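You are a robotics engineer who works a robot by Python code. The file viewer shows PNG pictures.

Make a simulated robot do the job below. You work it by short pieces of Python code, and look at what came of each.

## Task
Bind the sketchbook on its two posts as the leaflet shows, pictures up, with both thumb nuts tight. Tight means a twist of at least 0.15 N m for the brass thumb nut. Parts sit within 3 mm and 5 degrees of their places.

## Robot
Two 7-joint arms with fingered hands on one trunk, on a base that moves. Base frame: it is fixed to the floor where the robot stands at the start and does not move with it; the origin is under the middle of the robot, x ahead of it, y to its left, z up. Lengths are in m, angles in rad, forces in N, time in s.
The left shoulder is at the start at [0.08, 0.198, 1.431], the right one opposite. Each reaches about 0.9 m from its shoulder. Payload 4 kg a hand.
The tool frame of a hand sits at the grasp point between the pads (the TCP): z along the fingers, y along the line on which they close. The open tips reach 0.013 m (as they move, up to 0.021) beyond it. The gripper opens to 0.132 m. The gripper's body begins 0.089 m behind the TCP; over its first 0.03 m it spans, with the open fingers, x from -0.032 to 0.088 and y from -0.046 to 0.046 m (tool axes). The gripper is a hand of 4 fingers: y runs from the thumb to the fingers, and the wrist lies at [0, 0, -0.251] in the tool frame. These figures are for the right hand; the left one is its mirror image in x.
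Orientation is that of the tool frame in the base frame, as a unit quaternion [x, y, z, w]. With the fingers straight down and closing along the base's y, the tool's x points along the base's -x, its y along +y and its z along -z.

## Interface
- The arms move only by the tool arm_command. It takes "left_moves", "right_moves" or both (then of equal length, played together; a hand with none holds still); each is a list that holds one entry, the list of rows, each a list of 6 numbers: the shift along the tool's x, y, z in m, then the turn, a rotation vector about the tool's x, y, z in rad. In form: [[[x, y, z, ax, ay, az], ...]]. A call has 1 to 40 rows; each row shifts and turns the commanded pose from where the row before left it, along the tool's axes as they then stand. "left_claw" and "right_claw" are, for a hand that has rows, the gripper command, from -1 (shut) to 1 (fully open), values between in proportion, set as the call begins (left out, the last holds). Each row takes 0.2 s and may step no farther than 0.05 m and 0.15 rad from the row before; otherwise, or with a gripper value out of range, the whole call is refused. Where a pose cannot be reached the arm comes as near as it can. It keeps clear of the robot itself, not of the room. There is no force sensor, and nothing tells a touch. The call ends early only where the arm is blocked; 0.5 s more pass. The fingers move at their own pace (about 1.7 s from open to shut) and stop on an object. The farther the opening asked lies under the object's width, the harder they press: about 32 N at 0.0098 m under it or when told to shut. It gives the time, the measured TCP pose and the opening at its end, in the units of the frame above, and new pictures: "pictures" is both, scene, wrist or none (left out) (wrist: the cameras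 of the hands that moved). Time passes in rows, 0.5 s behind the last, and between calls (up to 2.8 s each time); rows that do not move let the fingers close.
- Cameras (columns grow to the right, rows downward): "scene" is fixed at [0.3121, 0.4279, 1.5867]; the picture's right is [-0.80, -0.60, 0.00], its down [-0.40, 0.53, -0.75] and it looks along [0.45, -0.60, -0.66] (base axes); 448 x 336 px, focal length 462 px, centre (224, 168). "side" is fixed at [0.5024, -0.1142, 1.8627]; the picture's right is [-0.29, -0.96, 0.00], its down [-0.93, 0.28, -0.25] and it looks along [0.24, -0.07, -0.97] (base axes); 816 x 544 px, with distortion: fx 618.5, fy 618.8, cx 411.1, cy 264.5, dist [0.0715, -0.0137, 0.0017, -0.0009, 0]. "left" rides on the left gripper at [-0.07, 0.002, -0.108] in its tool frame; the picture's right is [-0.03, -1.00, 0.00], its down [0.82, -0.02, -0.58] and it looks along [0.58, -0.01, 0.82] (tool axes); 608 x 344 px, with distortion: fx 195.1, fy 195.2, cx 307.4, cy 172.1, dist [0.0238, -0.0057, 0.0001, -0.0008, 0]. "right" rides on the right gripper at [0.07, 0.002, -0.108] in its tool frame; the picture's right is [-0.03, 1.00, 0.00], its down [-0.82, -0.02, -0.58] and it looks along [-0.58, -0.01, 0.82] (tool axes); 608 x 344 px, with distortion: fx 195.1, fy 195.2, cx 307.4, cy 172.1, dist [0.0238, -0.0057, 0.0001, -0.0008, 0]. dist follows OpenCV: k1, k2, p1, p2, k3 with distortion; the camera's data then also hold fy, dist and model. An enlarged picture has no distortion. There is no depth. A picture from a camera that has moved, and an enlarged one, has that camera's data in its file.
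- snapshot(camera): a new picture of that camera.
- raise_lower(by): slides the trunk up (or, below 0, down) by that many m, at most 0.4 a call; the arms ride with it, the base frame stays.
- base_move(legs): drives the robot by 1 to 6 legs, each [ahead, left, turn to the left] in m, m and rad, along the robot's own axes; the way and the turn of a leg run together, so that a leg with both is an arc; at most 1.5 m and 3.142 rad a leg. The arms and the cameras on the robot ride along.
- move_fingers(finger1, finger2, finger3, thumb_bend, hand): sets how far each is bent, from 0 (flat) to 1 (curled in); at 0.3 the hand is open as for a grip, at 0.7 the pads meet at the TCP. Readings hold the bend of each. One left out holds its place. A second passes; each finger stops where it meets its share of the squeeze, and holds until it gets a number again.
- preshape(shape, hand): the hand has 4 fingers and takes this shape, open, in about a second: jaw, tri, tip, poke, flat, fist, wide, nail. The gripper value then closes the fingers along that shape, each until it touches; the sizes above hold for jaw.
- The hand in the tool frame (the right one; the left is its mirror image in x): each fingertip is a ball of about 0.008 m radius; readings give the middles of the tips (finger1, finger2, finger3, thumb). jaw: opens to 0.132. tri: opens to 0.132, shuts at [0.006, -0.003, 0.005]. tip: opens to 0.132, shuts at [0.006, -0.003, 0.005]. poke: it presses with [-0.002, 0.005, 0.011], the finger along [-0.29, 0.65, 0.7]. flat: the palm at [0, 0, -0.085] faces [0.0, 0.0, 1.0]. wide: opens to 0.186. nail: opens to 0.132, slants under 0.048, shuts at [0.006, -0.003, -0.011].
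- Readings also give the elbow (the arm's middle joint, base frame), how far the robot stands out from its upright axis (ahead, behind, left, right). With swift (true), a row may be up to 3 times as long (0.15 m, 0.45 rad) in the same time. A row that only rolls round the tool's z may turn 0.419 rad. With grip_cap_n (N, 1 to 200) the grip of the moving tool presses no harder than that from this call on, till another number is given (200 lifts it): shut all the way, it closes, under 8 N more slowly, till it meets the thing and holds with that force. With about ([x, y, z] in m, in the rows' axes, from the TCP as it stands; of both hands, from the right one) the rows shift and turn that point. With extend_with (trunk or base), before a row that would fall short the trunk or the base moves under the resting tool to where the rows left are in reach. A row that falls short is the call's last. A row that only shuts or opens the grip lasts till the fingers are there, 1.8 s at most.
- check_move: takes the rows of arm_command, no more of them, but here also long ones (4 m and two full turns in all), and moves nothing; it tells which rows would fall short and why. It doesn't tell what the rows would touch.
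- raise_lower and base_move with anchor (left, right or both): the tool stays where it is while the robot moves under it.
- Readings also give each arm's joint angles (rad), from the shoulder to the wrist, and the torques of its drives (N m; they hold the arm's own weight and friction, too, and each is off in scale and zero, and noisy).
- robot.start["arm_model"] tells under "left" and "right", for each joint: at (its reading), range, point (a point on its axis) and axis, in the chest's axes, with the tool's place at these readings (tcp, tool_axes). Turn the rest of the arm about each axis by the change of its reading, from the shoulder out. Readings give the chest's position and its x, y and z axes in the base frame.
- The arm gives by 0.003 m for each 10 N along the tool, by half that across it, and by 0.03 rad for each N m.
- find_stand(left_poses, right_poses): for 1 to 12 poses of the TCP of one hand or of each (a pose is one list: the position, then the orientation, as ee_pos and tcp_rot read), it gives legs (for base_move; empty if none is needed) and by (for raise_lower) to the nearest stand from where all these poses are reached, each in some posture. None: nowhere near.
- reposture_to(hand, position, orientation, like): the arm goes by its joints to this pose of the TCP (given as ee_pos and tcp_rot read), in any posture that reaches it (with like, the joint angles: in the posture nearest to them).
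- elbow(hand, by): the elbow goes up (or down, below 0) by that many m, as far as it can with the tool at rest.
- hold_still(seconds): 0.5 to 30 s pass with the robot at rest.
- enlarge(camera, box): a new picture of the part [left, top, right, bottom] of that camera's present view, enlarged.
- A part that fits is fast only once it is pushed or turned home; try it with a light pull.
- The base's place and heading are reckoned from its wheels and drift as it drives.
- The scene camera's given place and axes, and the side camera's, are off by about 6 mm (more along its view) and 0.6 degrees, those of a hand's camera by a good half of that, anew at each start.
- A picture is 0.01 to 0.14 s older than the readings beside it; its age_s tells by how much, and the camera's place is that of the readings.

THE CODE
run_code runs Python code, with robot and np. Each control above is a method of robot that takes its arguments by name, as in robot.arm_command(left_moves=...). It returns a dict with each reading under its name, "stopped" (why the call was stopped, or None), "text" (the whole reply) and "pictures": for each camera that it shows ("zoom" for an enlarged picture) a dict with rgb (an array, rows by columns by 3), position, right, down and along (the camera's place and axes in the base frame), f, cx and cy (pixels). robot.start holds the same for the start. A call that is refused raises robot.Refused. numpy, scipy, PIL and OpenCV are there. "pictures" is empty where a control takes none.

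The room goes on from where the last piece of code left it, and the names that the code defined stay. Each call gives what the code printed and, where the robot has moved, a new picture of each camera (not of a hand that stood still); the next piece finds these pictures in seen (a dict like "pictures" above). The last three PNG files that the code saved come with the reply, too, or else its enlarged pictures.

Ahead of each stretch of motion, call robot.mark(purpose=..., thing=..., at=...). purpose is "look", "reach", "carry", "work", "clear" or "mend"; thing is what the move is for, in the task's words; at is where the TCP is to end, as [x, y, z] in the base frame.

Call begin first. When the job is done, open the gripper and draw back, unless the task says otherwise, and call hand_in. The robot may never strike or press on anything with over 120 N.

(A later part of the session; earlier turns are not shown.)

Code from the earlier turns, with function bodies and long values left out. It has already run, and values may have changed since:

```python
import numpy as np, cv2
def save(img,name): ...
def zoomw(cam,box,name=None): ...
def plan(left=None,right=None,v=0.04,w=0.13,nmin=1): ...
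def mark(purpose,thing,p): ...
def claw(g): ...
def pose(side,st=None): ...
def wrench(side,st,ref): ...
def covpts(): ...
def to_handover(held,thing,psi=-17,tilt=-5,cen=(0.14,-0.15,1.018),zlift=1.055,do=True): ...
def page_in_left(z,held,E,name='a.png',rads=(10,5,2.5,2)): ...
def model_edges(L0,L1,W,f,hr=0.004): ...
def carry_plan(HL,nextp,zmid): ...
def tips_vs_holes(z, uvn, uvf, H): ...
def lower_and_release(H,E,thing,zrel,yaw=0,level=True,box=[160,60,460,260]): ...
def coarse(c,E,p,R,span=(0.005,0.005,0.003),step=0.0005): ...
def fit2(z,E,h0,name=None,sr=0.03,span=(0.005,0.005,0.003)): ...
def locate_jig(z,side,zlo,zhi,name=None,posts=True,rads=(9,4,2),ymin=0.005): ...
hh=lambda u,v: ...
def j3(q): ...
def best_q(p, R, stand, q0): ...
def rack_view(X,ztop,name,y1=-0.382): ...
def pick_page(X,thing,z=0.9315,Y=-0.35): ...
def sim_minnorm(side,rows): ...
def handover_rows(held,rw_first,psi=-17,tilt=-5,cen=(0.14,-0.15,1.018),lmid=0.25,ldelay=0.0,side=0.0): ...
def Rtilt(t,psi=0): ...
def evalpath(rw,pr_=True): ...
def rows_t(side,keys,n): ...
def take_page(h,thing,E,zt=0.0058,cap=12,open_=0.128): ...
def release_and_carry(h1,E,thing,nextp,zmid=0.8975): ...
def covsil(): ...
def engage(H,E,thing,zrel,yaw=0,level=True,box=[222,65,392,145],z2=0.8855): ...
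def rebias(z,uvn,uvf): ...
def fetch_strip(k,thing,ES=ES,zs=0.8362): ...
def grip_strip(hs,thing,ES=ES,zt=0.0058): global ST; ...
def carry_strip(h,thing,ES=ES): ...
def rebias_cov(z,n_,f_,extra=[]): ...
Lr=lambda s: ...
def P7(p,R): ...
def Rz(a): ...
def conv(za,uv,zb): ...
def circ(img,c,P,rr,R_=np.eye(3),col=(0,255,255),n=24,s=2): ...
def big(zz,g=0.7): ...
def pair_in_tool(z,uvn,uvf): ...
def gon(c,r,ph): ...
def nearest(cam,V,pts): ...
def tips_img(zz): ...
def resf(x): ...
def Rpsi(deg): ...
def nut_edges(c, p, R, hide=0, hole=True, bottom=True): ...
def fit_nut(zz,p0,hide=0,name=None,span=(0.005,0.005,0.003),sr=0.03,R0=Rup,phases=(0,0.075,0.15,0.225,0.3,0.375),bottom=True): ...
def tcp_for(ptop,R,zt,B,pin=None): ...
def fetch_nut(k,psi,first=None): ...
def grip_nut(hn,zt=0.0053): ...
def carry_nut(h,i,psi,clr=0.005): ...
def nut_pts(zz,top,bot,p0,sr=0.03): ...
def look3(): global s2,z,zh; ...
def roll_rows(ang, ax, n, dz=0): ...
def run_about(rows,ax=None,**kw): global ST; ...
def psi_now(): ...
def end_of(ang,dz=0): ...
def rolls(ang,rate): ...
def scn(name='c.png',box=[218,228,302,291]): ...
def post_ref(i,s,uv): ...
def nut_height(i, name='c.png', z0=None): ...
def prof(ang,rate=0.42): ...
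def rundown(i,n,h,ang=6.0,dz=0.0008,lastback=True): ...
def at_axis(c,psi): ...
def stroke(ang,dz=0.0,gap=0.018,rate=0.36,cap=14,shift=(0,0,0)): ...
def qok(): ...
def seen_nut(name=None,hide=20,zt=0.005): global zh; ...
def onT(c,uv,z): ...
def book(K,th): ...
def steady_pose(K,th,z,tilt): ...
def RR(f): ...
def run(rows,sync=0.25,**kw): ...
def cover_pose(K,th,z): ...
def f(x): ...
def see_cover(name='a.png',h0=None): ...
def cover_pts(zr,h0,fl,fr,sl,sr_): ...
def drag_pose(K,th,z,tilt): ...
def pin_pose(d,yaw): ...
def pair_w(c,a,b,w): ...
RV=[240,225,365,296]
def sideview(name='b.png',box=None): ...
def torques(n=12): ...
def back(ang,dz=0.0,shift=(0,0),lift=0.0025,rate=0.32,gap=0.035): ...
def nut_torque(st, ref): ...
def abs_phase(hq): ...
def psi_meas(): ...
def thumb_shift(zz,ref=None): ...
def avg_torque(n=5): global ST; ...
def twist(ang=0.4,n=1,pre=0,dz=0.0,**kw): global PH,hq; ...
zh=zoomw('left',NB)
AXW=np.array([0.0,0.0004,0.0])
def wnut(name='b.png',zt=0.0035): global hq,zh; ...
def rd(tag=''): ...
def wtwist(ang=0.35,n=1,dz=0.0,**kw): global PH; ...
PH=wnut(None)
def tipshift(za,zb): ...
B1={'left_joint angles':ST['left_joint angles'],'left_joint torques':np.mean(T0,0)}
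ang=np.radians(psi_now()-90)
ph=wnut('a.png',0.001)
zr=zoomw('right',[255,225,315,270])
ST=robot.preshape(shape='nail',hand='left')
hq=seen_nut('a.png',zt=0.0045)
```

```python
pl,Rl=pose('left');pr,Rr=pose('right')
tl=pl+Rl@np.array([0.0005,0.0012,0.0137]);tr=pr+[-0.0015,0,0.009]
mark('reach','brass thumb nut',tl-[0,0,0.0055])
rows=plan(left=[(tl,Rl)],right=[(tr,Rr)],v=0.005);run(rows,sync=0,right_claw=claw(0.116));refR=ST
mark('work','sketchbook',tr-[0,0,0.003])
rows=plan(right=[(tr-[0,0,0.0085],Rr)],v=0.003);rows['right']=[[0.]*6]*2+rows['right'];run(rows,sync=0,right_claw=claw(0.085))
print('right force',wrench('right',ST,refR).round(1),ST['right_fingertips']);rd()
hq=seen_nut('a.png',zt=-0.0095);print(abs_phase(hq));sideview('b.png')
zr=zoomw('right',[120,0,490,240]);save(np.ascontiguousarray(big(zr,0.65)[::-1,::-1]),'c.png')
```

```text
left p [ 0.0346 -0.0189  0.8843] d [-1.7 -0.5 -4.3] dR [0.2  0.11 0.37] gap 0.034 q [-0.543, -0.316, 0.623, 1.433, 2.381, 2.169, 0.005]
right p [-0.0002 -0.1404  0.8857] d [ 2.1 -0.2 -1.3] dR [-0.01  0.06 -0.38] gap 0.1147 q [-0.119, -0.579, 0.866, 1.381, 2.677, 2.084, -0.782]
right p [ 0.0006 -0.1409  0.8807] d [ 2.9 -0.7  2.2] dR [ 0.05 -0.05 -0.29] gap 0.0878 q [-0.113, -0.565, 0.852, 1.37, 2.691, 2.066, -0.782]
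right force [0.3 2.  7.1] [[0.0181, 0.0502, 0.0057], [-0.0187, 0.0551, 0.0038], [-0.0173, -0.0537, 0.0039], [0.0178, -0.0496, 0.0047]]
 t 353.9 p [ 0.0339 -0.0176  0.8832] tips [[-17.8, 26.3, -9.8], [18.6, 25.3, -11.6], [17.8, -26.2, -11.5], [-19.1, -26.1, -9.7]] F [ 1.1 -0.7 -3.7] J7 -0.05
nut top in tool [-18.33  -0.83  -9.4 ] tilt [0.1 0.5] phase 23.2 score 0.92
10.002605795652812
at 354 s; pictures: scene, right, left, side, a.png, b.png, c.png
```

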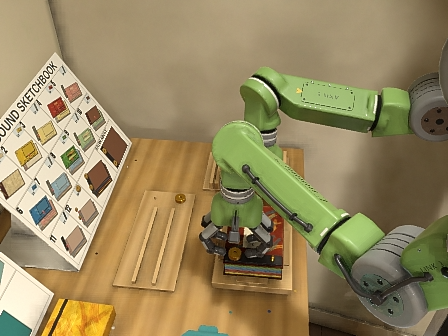

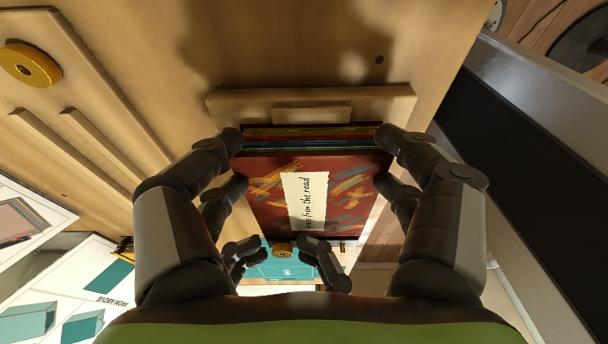

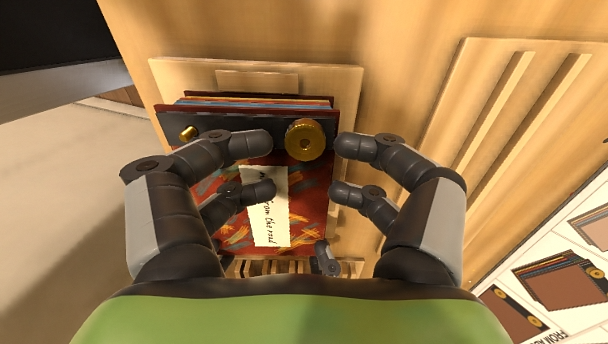

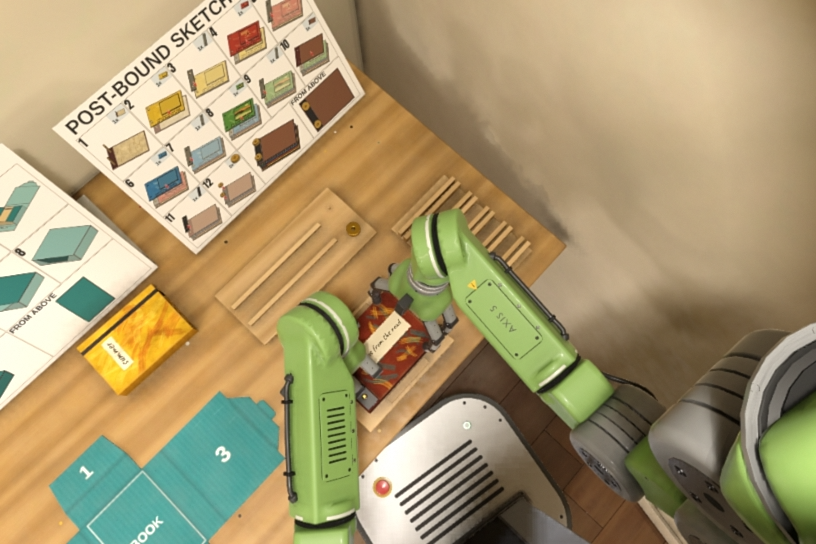

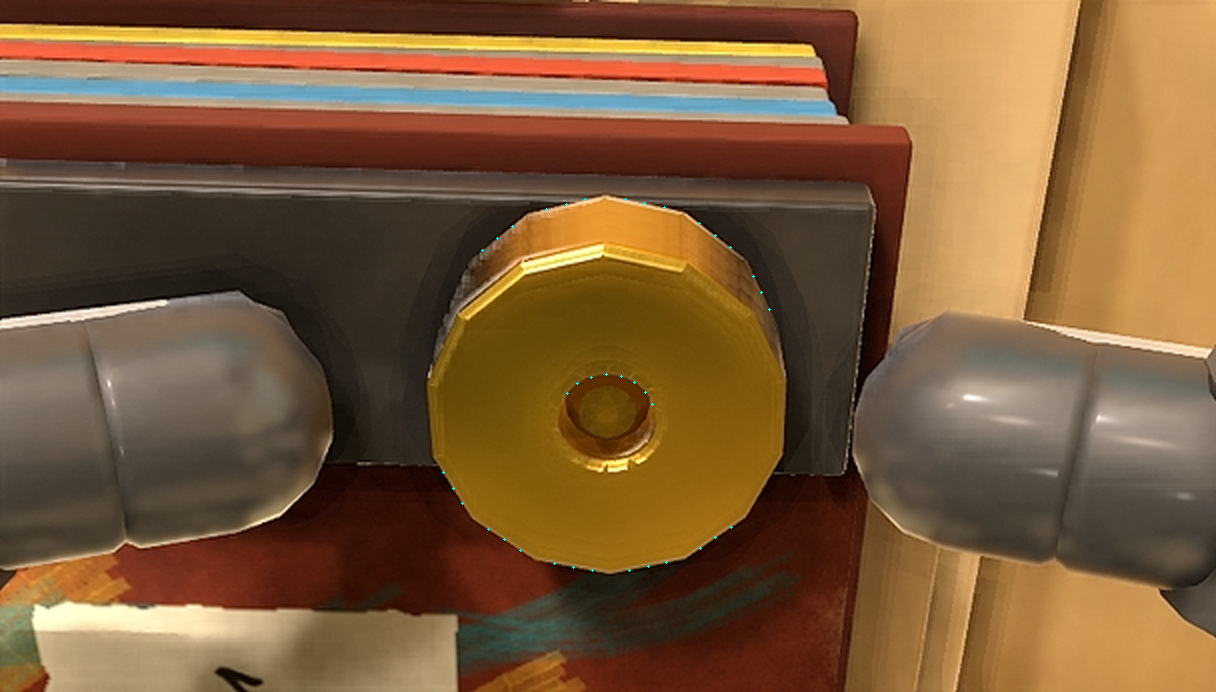

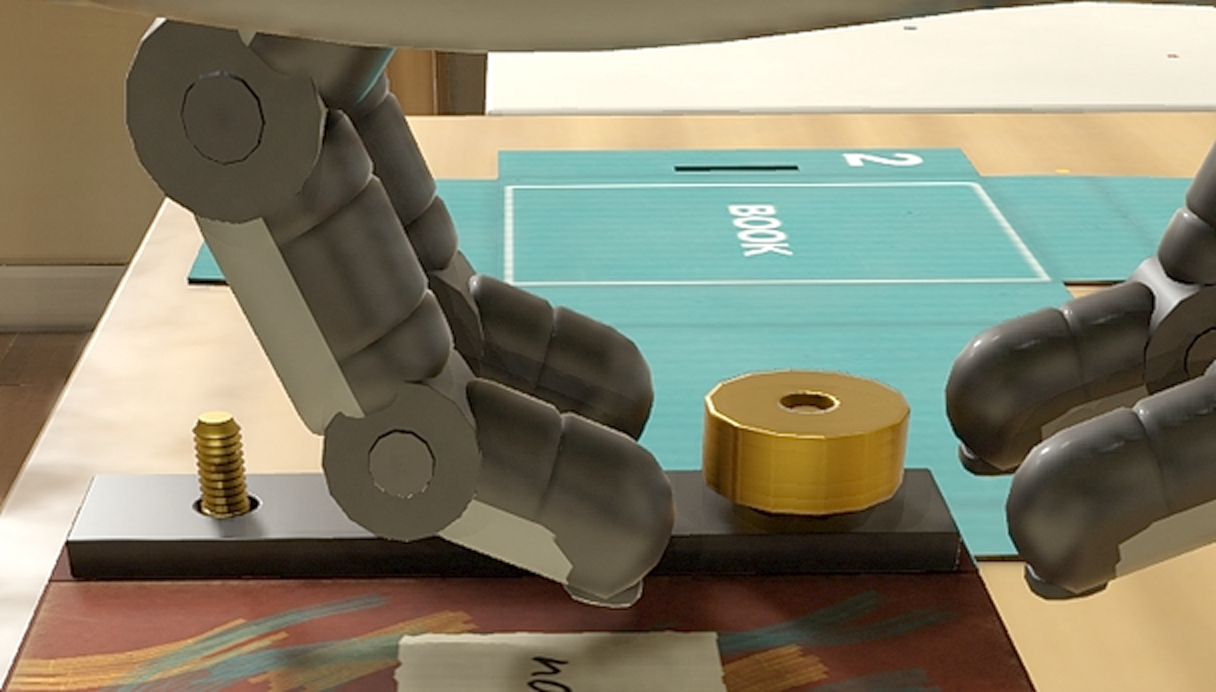

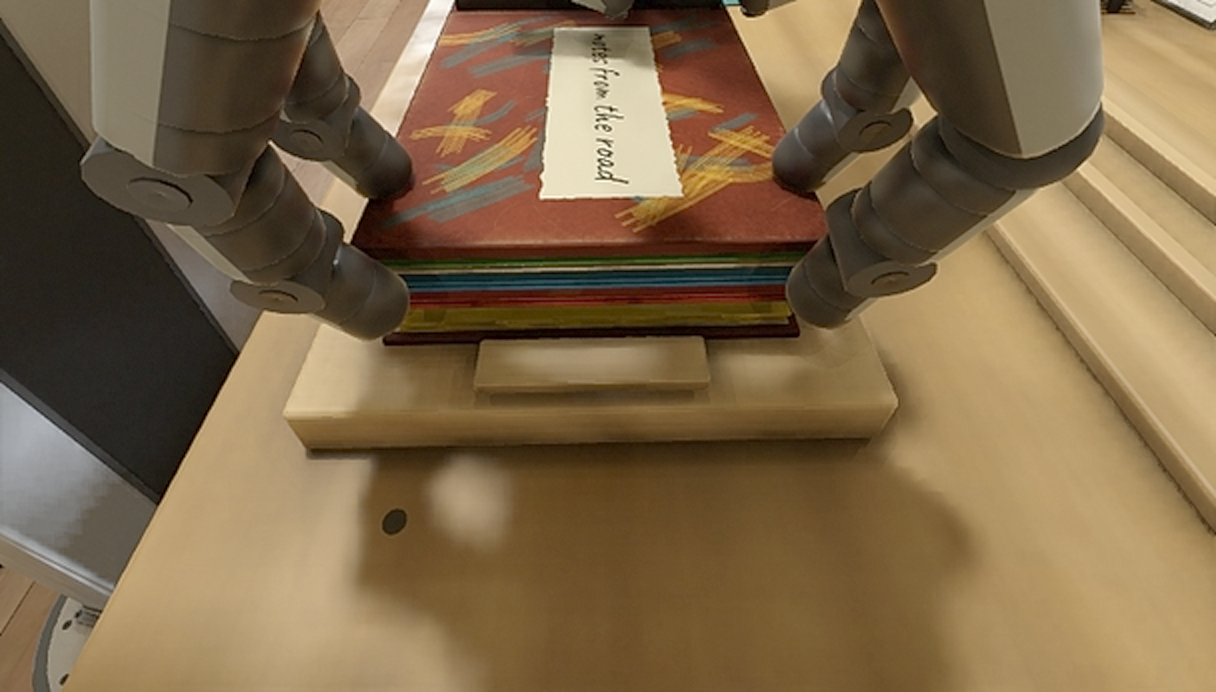

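```python
AXN=np.array([-0.0184,0.0001,0.0])
def guard(lim=6.0):
    global ST
    f=np.array(ST['left_fingertips']);w=(f[0][1]-f[3][1])/2;F=wrench('left',ST,B1)
    if w<0.0150 or np.linalg.norm(F[:2])>lim+3 or F[2]>12:
        rd('LET GO');run_about([[0.]*6],ax=AXN,left_claw=claw(0.034));return False
    return True
def nnut(name='a.png',hide=35):
    global hq
    hq=seen_nut(name,hide=hide,zt=-0.0095);return abs_phase(hq)
mark('work','brass thumb nut',pose('left')[0]-[0,0,0.0055])
run_about([[0,-0.0009,0,0,0,0]],ax=AXN);B1=ST
run_about([[0.]*6],ax=AXN,left_claw=-1,grip_cap_n=24);rd()
for k in range(3):
    if not guard(): break
    ST=robot.hold_still(seconds=0.5);rd()
guard();print(ST['left_bend'])
PH=nnut();print(PH);sideview('b.png')
```

```text
left p [ 0.0356 -0.0198  0.8844] d [-1.6 -1.3 -4.2] dR [0.2  0.11 0.37] gap 0.034 q [-0.539, -0.312, 0.625, 1.429, 2.381, 2.171, 0.002]
  t 354.8 torques [-0.26, 7.09, 11.11, 6.95, -0.09, 0.01, -0.05] tips [-0.0178, 0.0263, -0.0098] [-0.0191, -0.0261, -0.0097]
left p [ 0.035  -0.0171  0.8849] d [-2.1  1.3 -3.7] dR [0.3  0.17 0.37] gap 0.0109 q [-0.541, -0.312, 0.628, 1.429, 2.375, 2.178, -0.002]
  t 356.4 torques [-0.04, 6.58, 9.86, 5.79, 0.02, -0.11, 0.0] tips [-0.0179, 0.017, -0.0109] [-0.0182, -0.0189, -0.0107]
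 t 356.4 p [ 0.035  -0.0171  0.8849] tips [[-17.9, 17.0, -10.9], [17.4, 7.9, -10.3], [17.5, -6.9, -11.1], [-18.2, -18.9, -10.7]] F [-1.5  1.3  5. ] J7 0.0
 t 357.2 p [ 0.0339 -0.0182  0.8838] tips [[-18.0, 3.5, -17.9], [17.5, 4.1, -13.3], [18.2, -2.2, -14.6], [-17.7, -5.0, -17.8]] F [-0.6  1.3  0.4] J7 -0.06
LET GO t 357.2 p [ 0.0339 -0.0182  0.8838] tips [[-18.0, 3.5, -17.9], [17.5, 4.1, -13.3], [18.2, -2.2, -14.6], [-17.7, -5.0, -17.8]] F [-0.6  1.3  0.4] J7 -0.06
left p [ 0.035  -0.0186  0.8839] d [-2.1 -0.1 -4.7] dR [0.2  0.11 0.37] gap 0.0339 q [-0.539, -0.311, 0.623, 1.429, 2.381, 2.169, 0.002]
  t 358.5 torques [0.06, 6.85, 11.12, 7.18, -0.05, -0.02, -0.08] tips [-0.0182, 0.0248, -0.0111] [-0.0178, -0.025, -0.011]
[0.64, 0.64, 0.64, 0.49]
nut top in tool [-19.93   0.48  -8.97] tilt [0.2 0.6] phase 23.3 score 0.92
10.123086621682177
at 361 s; pictures: scene, side, a.png, b.png
```

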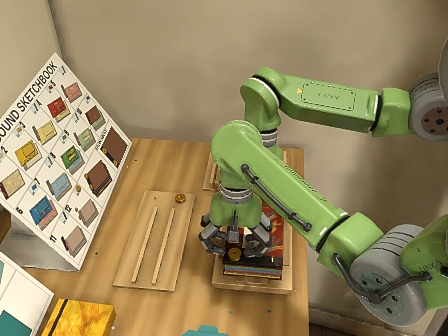

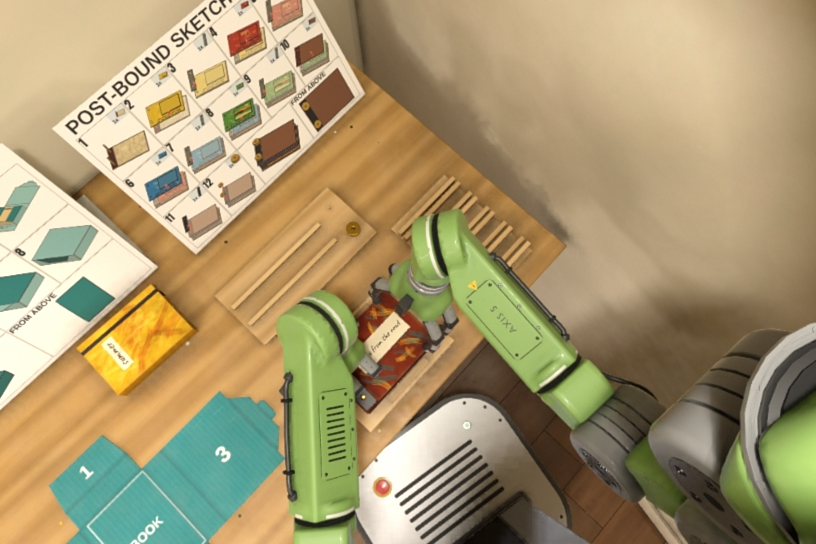

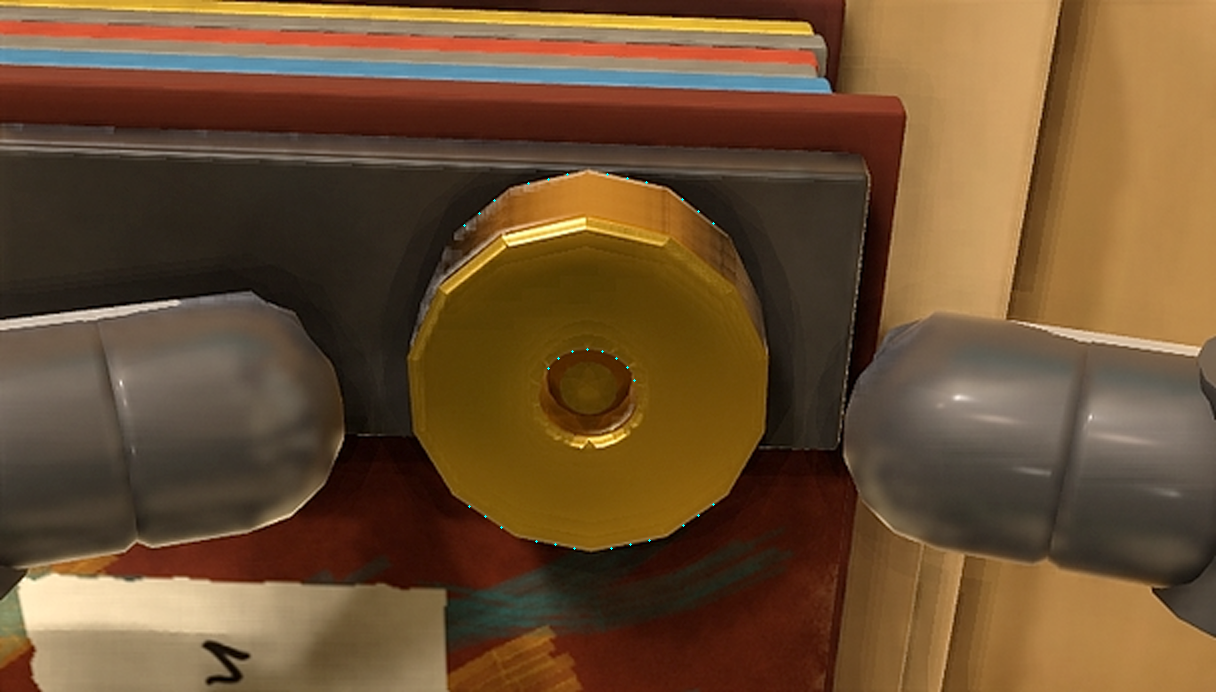

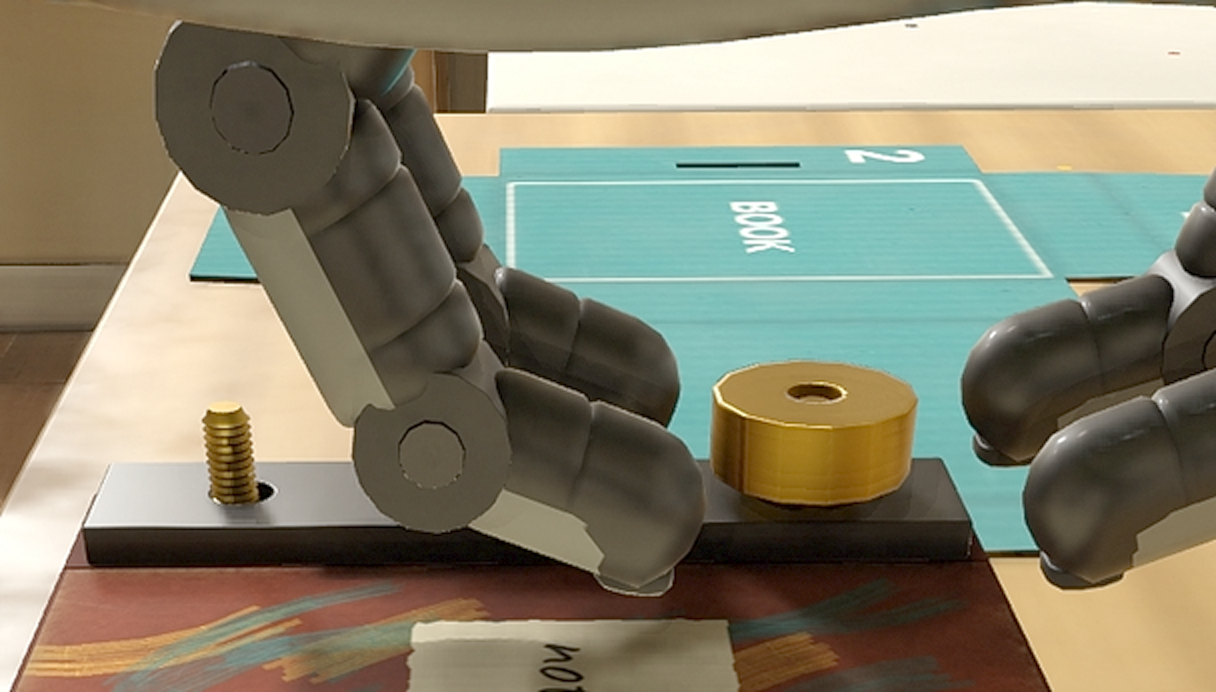

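```python
AXN=np.array([-0.0180,0.0,0.0])
mark('work','brass thumb nut',pose('left')[0]-[0,0,0.0075])
run_about([[-0.0016,0.0003,0.0032,0,0,0]],ax=AXN);B1=ST
PH=nnut(None,20);z_open=zh
run_about([[0.]*6],ax=AXN,left_claw=claw(0.019),grip_cap_n=200);rd();ST=robot.hold_still(seconds=0.5);rd();print(ST['left_bend'],ST['left_finger_gap'])
PH=nnut();print(PH);sideview('b.png');s=scn()
```

```text
left p [ 0.0357 -0.016   0.8795] d [-1.1  0.9 -5.9] dR [0.36 0.07 0.47] gap 0.0343 q [-0.538, -0.312, 0.614, 1.429, 2.389, 2.157, 0.009]
  t 362.3 torques [0.71, 6.92, 10.69, 6.97, -0.09, -0.07, -0.04] tips [-0.0182, 0.0248, -0.0111] [-0.0178, -0.025, -0.011]
nut top in tool [-18.2   -0.29 -12.47] tilt [0.1 0.5] phase 23.9 score 0.95
left p [ 0.0345 -0.0174  0.883 ] d [-2.3 -0.5 -2.4] dR [ 0.31 -0.08  0.21] gap 0.0167 q [-0.539, -0.312, 0.62, 1.431, 2.384, 2.162, 0.005]
  t 365.6 torques [-0.4, 5.36, 9.04, 5.56, 0.17, -0.23, -0.02] tips [-0.0179, 0.0167, -0.0111] [-0.0179, -0.017, -0.0121]
 t 365.6 p [ 0.0345 -0.0174  0.883 ] tips [[-17.9, 16.7, -11.1], [18.0, 9.3, -15.0], [18.3, -9.8, -14.6], [-17.9, -17.0, -12.1]] F [0.7 2.3 5.6] J7 -0.02
 t 366.4 p [ 0.0351 -0.0172  0.8814] tips [[-18.2, 17.7, -10.8], [17.1, 12.5, -11.7], [17.6, -12.3, -12.0], [-18.8, -16.9, -10.3]] F [0.1 2.5 5.7] J7 -0.04
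[0.7, 0.73, 0.73, 0.54] 0.0141
nut top in tool [-18.11   0.16 -10.96] tilt [0.  0.7] phase 17.1 score 0.91
3.94236795773503
at 370 s; pictures: scene, left, side, a.png, b.png, c.png
```

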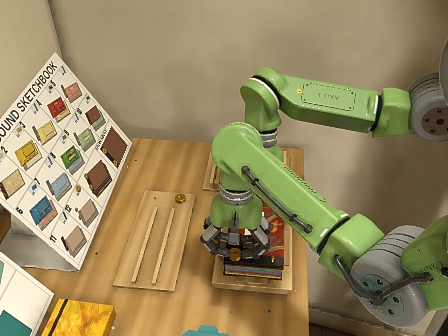

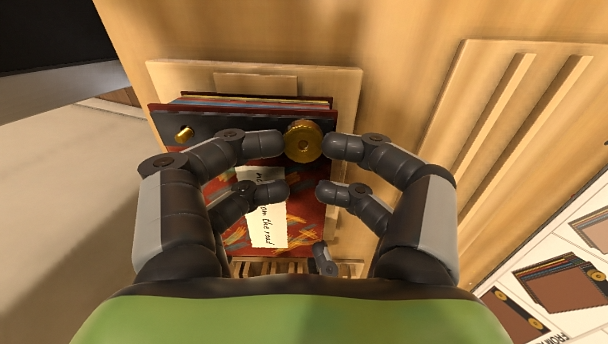

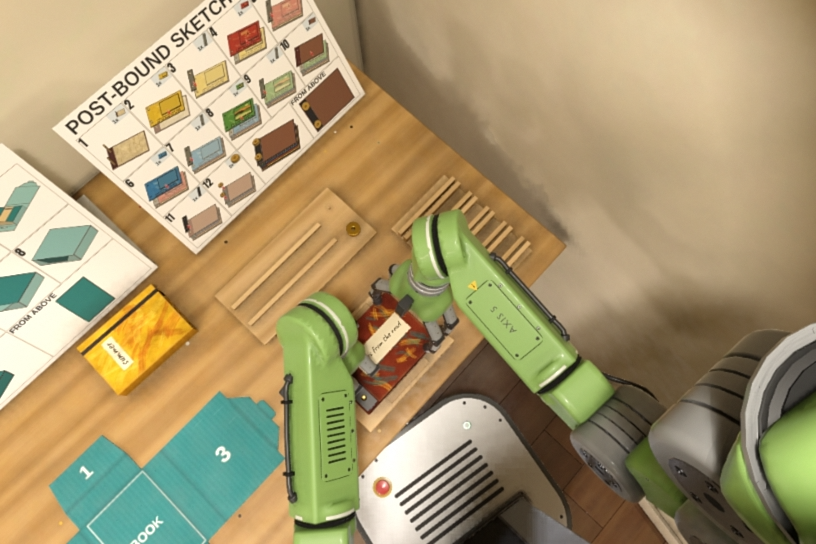

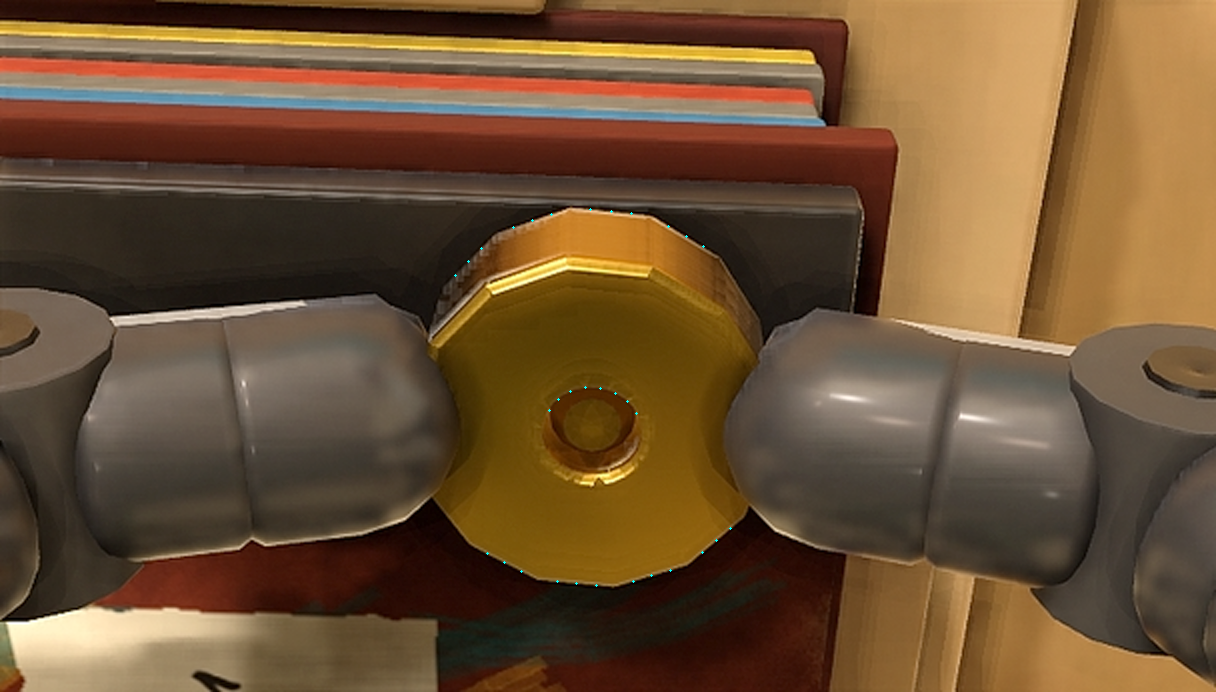

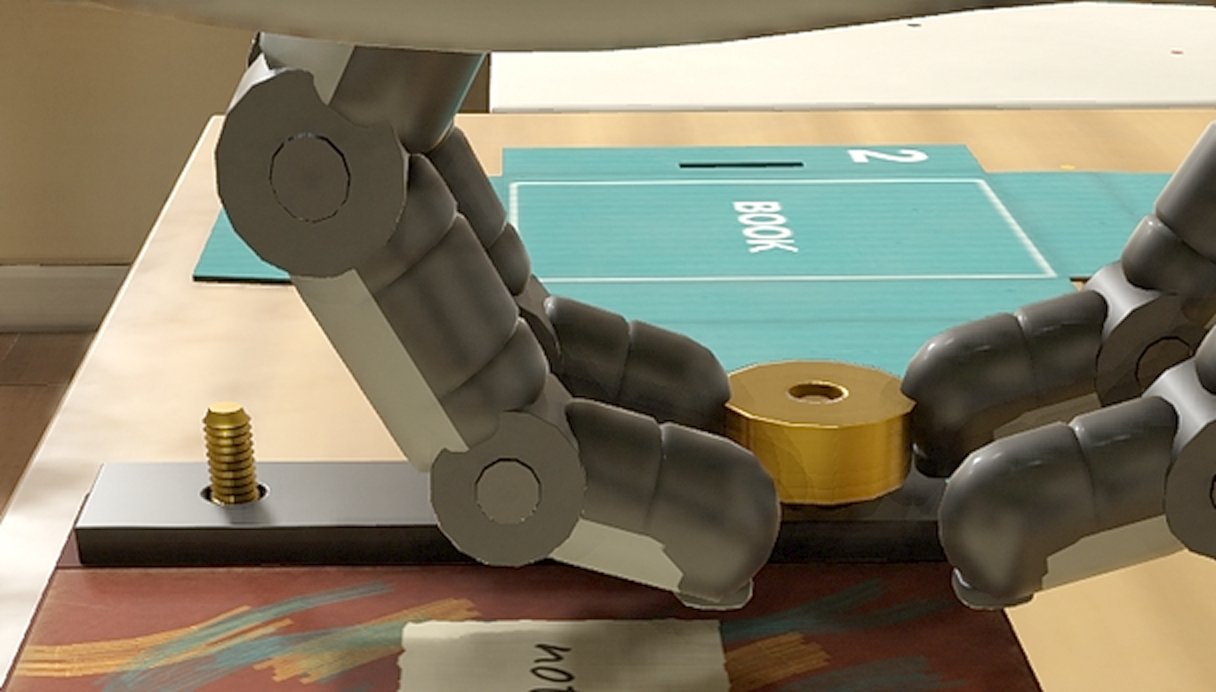

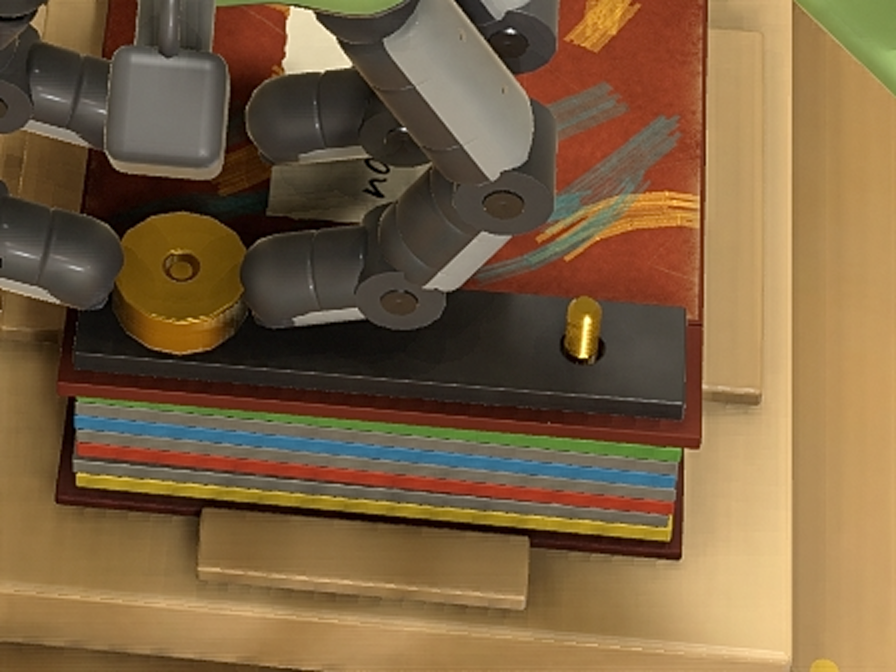

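```python
def ntwist(ang=0.35,n=1,dz=0.0,reads=3,**kw):
    global PH,ST
    mark('work','brass thumb nut',end_of(ang,dz)-[0,0,0.0055])
    run_about([[0,0,dz/n,0,0,ang/n]]*n,ax=AXN,swift=True,**kw);rd();J=[ST['left_joint torques'][6]];print('   ',nut_torque(ST,B1))
    for k in range(reads):
        if not guard(): break
        ST=robot.hold_still(seconds=0.5);J.append(ST['left_joint torques'][6])
    rd();print('   J7',J,nut_torque(ST,B1));guard()
    ph=nnut();print('psi %.0f nut advanced %.1f (mod 25.7) of %.1f'%(psi_now(),(ph-PH+1.5)%(360/14)-1.5,np.degrees(ang)));PH=ph
J=[]
for k in range(3): ST=robot.hold_still(seconds=0.5);rd();J.append(ST['left_joint torques'][6])
ntwist(0.35);sideview('b.png')
```

```text
t 373.7 p [ 0.0357 -0.0172  0.881 ] tips [[-18.4, 18.0, -11.3], [17.9, 17.1, -11.3], [17.7, -17.0, -10.9], [-17.8, -17.6, -10.6]] F [0.8 0.4 1.6] J7 -0.04
 t 374.4 p [ 0.0357 -0.0172  0.881 ] tips [[-18.4, 18.0, -11.3], [17.9, 17.1, -11.3], [17.7, -17.0, -10.9], [-17.8, -17.6, -10.6]] F [0.6 2.  2.9] J7 -0.06
 t 375.1 p [ 0.0357 -0.0174  0.881 ] tips [[-18.4, 18.0, -11.3], [17.9, 17.1, -11.3], [17.7, -17.0, -10.9], [-17.8, -17.6, -10.6]] F [-0.4  1.9  3.6] J7 -0.07
left p [ 0.0291 -0.0158  0.8816] d [-1.6 -0.1 -3.8] dR [ 0.4 -0.1  0.3] gap 0.0195 q [-0.55, -0.349, 0.658, 1.421, 2.389, 2.152, -0.326]
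  t 375.9 torques [0.29, 6.65, 9.89, 6.13, 0.07, 0.05, -0.12] tips [-0.0174, 0.0199, -0.0101] [-0.0178, -0.0176, -0.0106]
 t 375.9 p [ 0.0291 -0.0158  0.8816] tips [[-17.4, 19.9, -10.1], [17.9, 17.1, -11.3], [17.7, -17.0, -10.9], [-17.8, -17.6, -10.6]] F [-0.2  1.9  3.5] J7 -0.12
    Fx 0.3 Fy 0.6 twist 0.092 (drive 7 alone 0.080)
 t 378.0 p [ 0.0295 -0.0156  0.8817] tips [[-17.9, 18.3, -9.6], [18.1, 17.2, -11.4], [17.7, -17.0, -10.9], [-19.4, -18.1, -11.3]] F [0.6 3.9 4.9] J7 -0.16
   J7 [-0.12, -0.15, -0.17, -0.16] Fx 1.4 Fy 0.4 twist 0.127 (drive 7 alone 0.120)
nut top in tool [-17.08  -0.54 -11.73] tilt [0.1 0.7] phase 4.9 score 0.92
psi 70 nut advanced 7.7 (mod 25.7) of 20.1
at 380 s; pictures: scene, left, side, a.png, b.png
```

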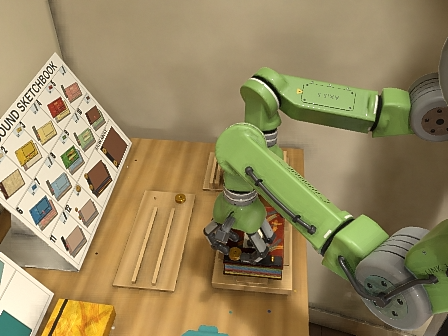

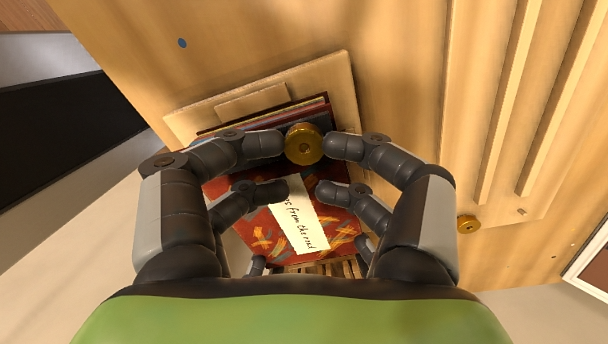

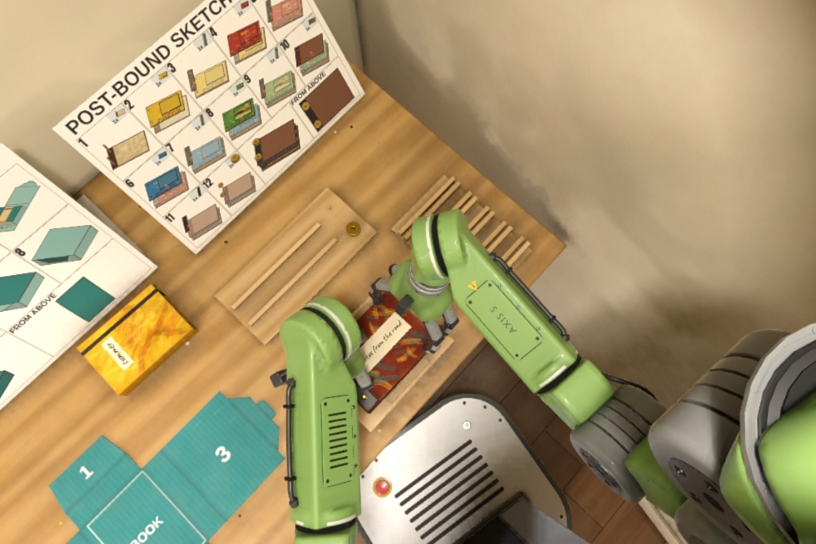

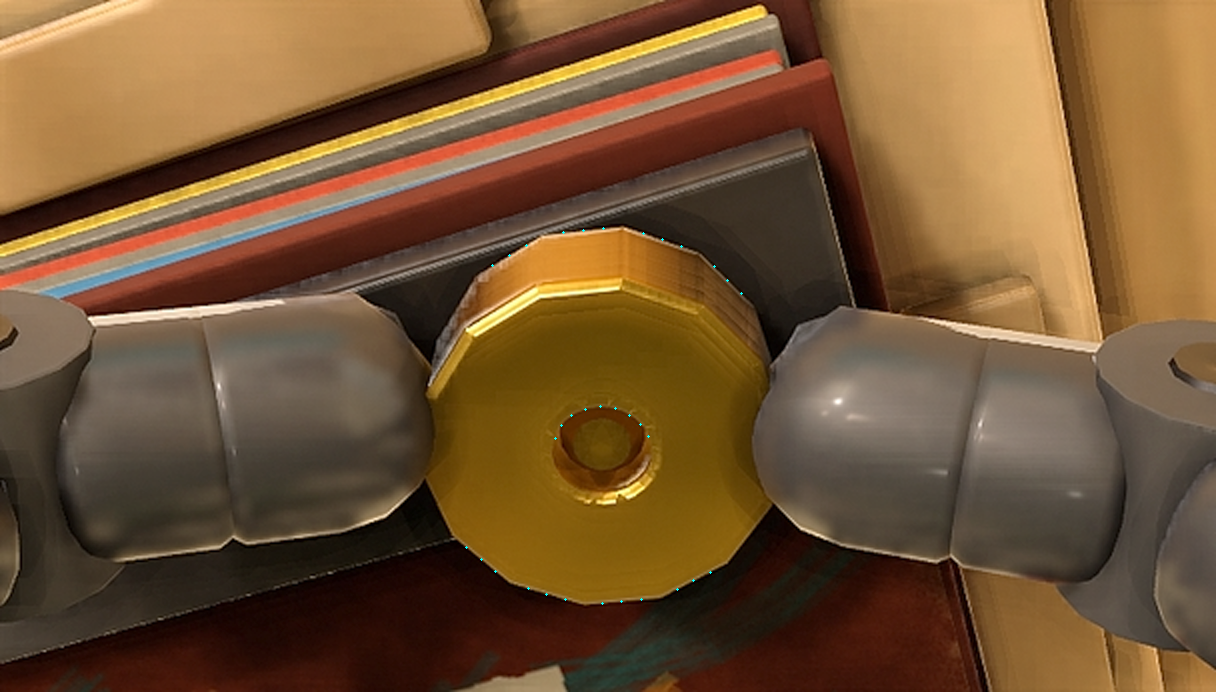

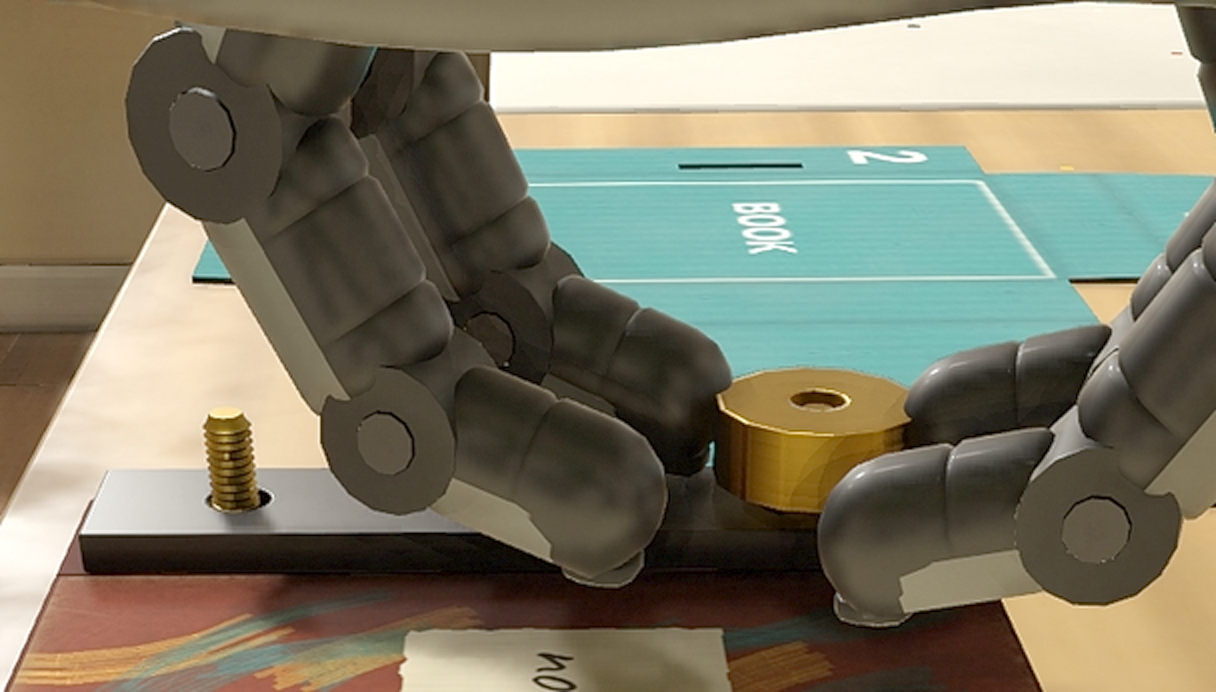

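```python
J=[]
for k in range(8): ST=robot.hold_still(seconds=0.5);rd();J.append(ST['left_joint torques'])
J=np.array(J);print(J.mean(0).round(3),J.std(0).round(3),B1['left_joint torques'],ST['left_finger_gap'])
print(nut_torque({'left_joint angles':ST['left_joint angles'],'left_joint torques':J.mean(0)},B1))
print(nnut())
```

```text
t 384.1 p [ 0.0291 -0.0161  0.8815] tips [[-17.9, 18.3, -9.6], [18.1, 17.2, -11.4], [17.7, -17.0, -10.9], [-19.4, -18.1, -11.3]] F [2.2 2.1 1.6] J7 -0.06
 t 384.8 p [ 0.0291 -0.0162  0.8815] tips [[-17.9, 18.3, -9.6], [18.1, 17.2, -11.4], [17.7, -17.0, -10.9], [-19.4, -18.1, -11.3]] F [1.5 2.6 3.2] J7 -0.12
 t 385.6 p [ 0.0292 -0.0161  0.8814] tips [[-17.9, 18.3, -9.6], [18.1, 17.2, -11.4], [17.7, -17.0, -10.9], [-19.4, -18.1, -11.3]] F [1.4 2.7 2.8] J7 -0.12
 t 386.2 p [ 0.0292 -0.0161  0.8815] tips [[-17.9, 18.3, -9.6], [18.1, 17.2, -11.4], [17.7, -17.0, -10.9], [-19.4, -18.1, -11.3]] F [1.9 2.7 3.4] J7 -0.13
 t 387.0 p [ 0.0292 -0.0161  0.8814] tips [[-17.9, 18.3, -9.6], [18.1, 17.2, -11.4], [17.7, -17.0, -10.9], [-19.4, -18.1, -11.3]] F [1.  3.2 3.8] J7 -0.1
 t 387.7 p [ 0.0292 -0.0161  0.8814] tips [[-17.9, 18.3, -9.6], [18.1, 17.2, -11.4], [17.7, -17.0, -10.9], [-19.4, -18.1, -11.3]] F [2.1 1.4 1.2] J7 -0.05
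 t 388.4 p [ 0.0292 -0.0161  0.8815] tips [[-17.9, 18.3, -9.6], [18.1, 17.2, -11.4], [17.7, -17.0, -10.9], [-19.4, -18.1, -11.3]] F [1.4 2.8 3.5] J7 -0.06
 t 389.1 p [ 0.0292 -0.0161  0.8814] tips [[-17.9, 18.3, -9.6], [18.1, 17.2, -11.4], [17.7, -17.0, -10.9], [-19.4, -18.1, -11.3]] F [1.8 1.6 1.9] J7 -0.14
[-0.555  6.115 10.091  6.116  0.324  0.116 -0.098] [0.149 0.161 0.236 0.107 0.049 0.034 0.033] [0.71, 6.92, 10.69, 6.97, -0.09, -0.07, -0.04] 0.0193
Fx 1.5 Fy 0.5 twist 0.067 (drive 7 alone 0.057)
nut top in tool [-15.68  -0.47 -11.64] tilt [0.2 0.7] phase 4.5 score 0.92
11.029950776485379
at 390 s; pictures: scene, side, a.png
```

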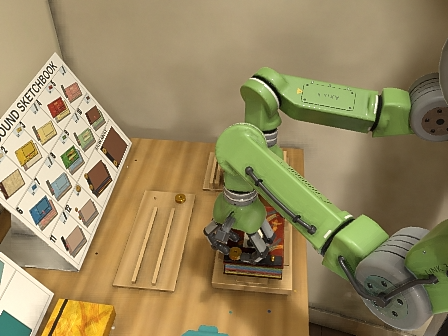

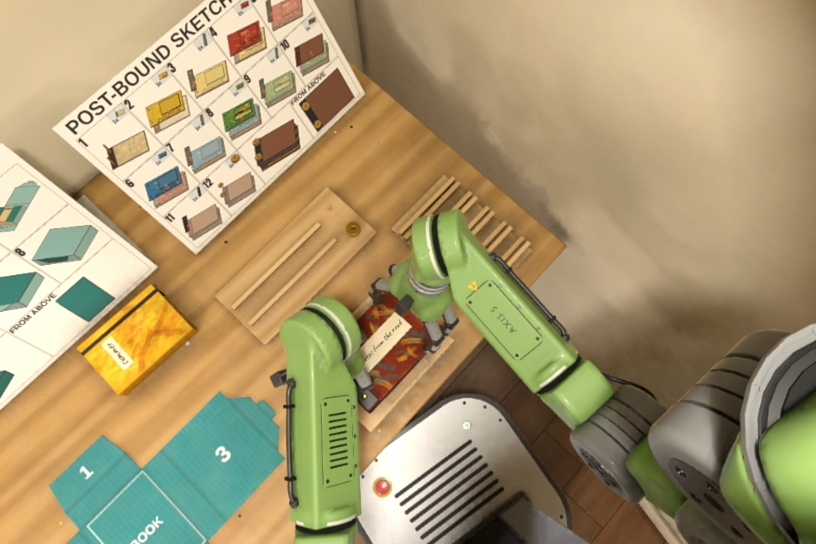

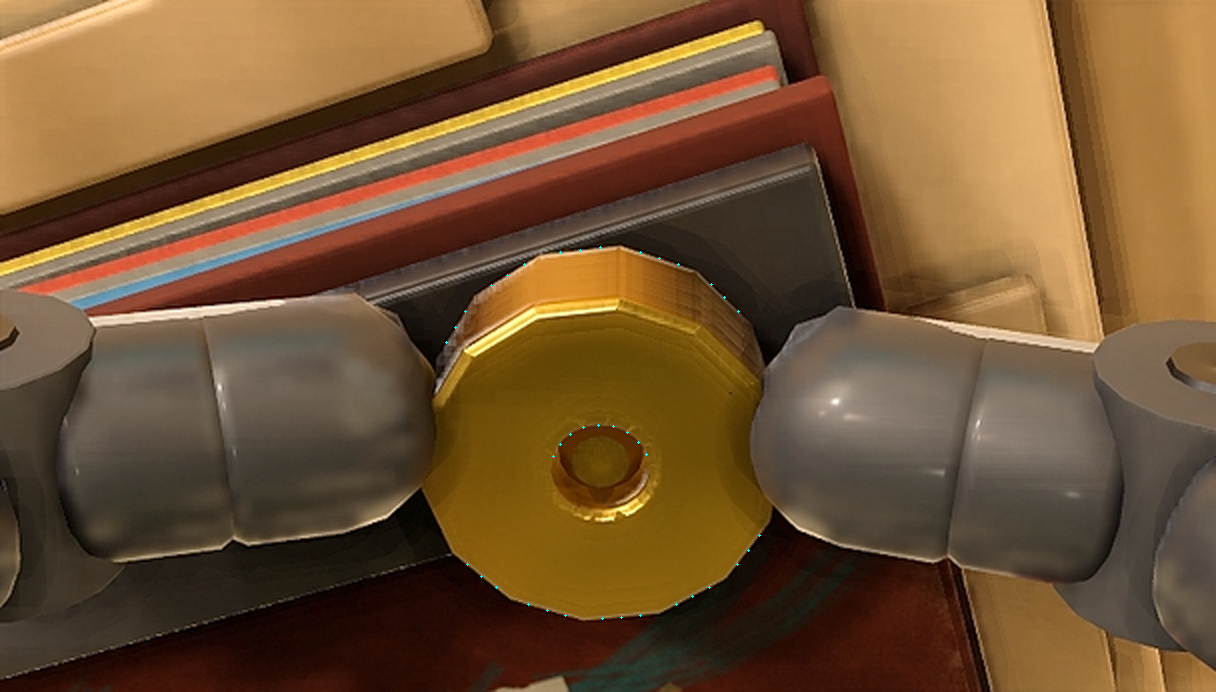

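```python
mark('work','brass thumb nut',pose('left')[0]-[0,0,0.0055])
run_about([[0.]*6,[0.0020,-0.0004,0,0,0,0]],ax=AXN,left_claw=claw(0.031))
def base(n=5):
    global ST,B1
    J=[ST['left_joint torques']]
    for k in range(n-1): ST=robot.hold_still(seconds=0.5);J.append(ST['left_joint torques'])
    J=np.array(J);B1={'left_joint angles':ST['left_joint angles'],'left_joint torques':J.mean(0)};print('free',J.mean(0).round(3),J[:,6])
base(6);rd();PH=nnut('a.png',20);print(PH);s=scn();print(wrench('right',ST,refR).round(1),ST['right_fingertips'])
```

```text
left p [ 0.0299 -0.0172  0.8805] d [-0.5  0.5 -4.9] dR [ 0.25 -0.03  0.47] gap 0.03 q [-0.552, -0.344, 0.654, 1.417, 2.391, 2.149, -0.321]
  t 391.4 torques [-0.21, 6.79, 11.17, 6.37, -0.13, 0.04, -0.09] tips [-0.0183, 0.0227, -0.01] [-0.0192, -0.0234, -0.0103]
free [ 0.003  6.913 10.935  6.688 -0.107 -0.043 -0.065] [-0.09 -0.09 -0.05 -0.03 -0.07 -0.06]
 t 395.0 p [ 0.029  -0.016   0.8813] tips [[-18.3, 22.7, -10.0], [18.2, 24.1, -11.5], [17.9, -23.6, -10.4], [-19.2, -23.4, -10.3]] F [ 0.2 -0.4 -0.8] J7 -0.06
nut top in tool [-19.38   0.73 -11.88] tilt [0.1 0.6] phase 3.9 score 0.91
10.589907486577445
[0.2 0.3 5.4] [[0.0181, 0.0502, 0.0057], [-0.0185, 0.0548, 0.0043], [-0.0177, -0.0539, 0.0056], [0.0178, -0.0496, 0.0047]]
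at 398 s; pictures: scene, left, side, a.png, c.png
```

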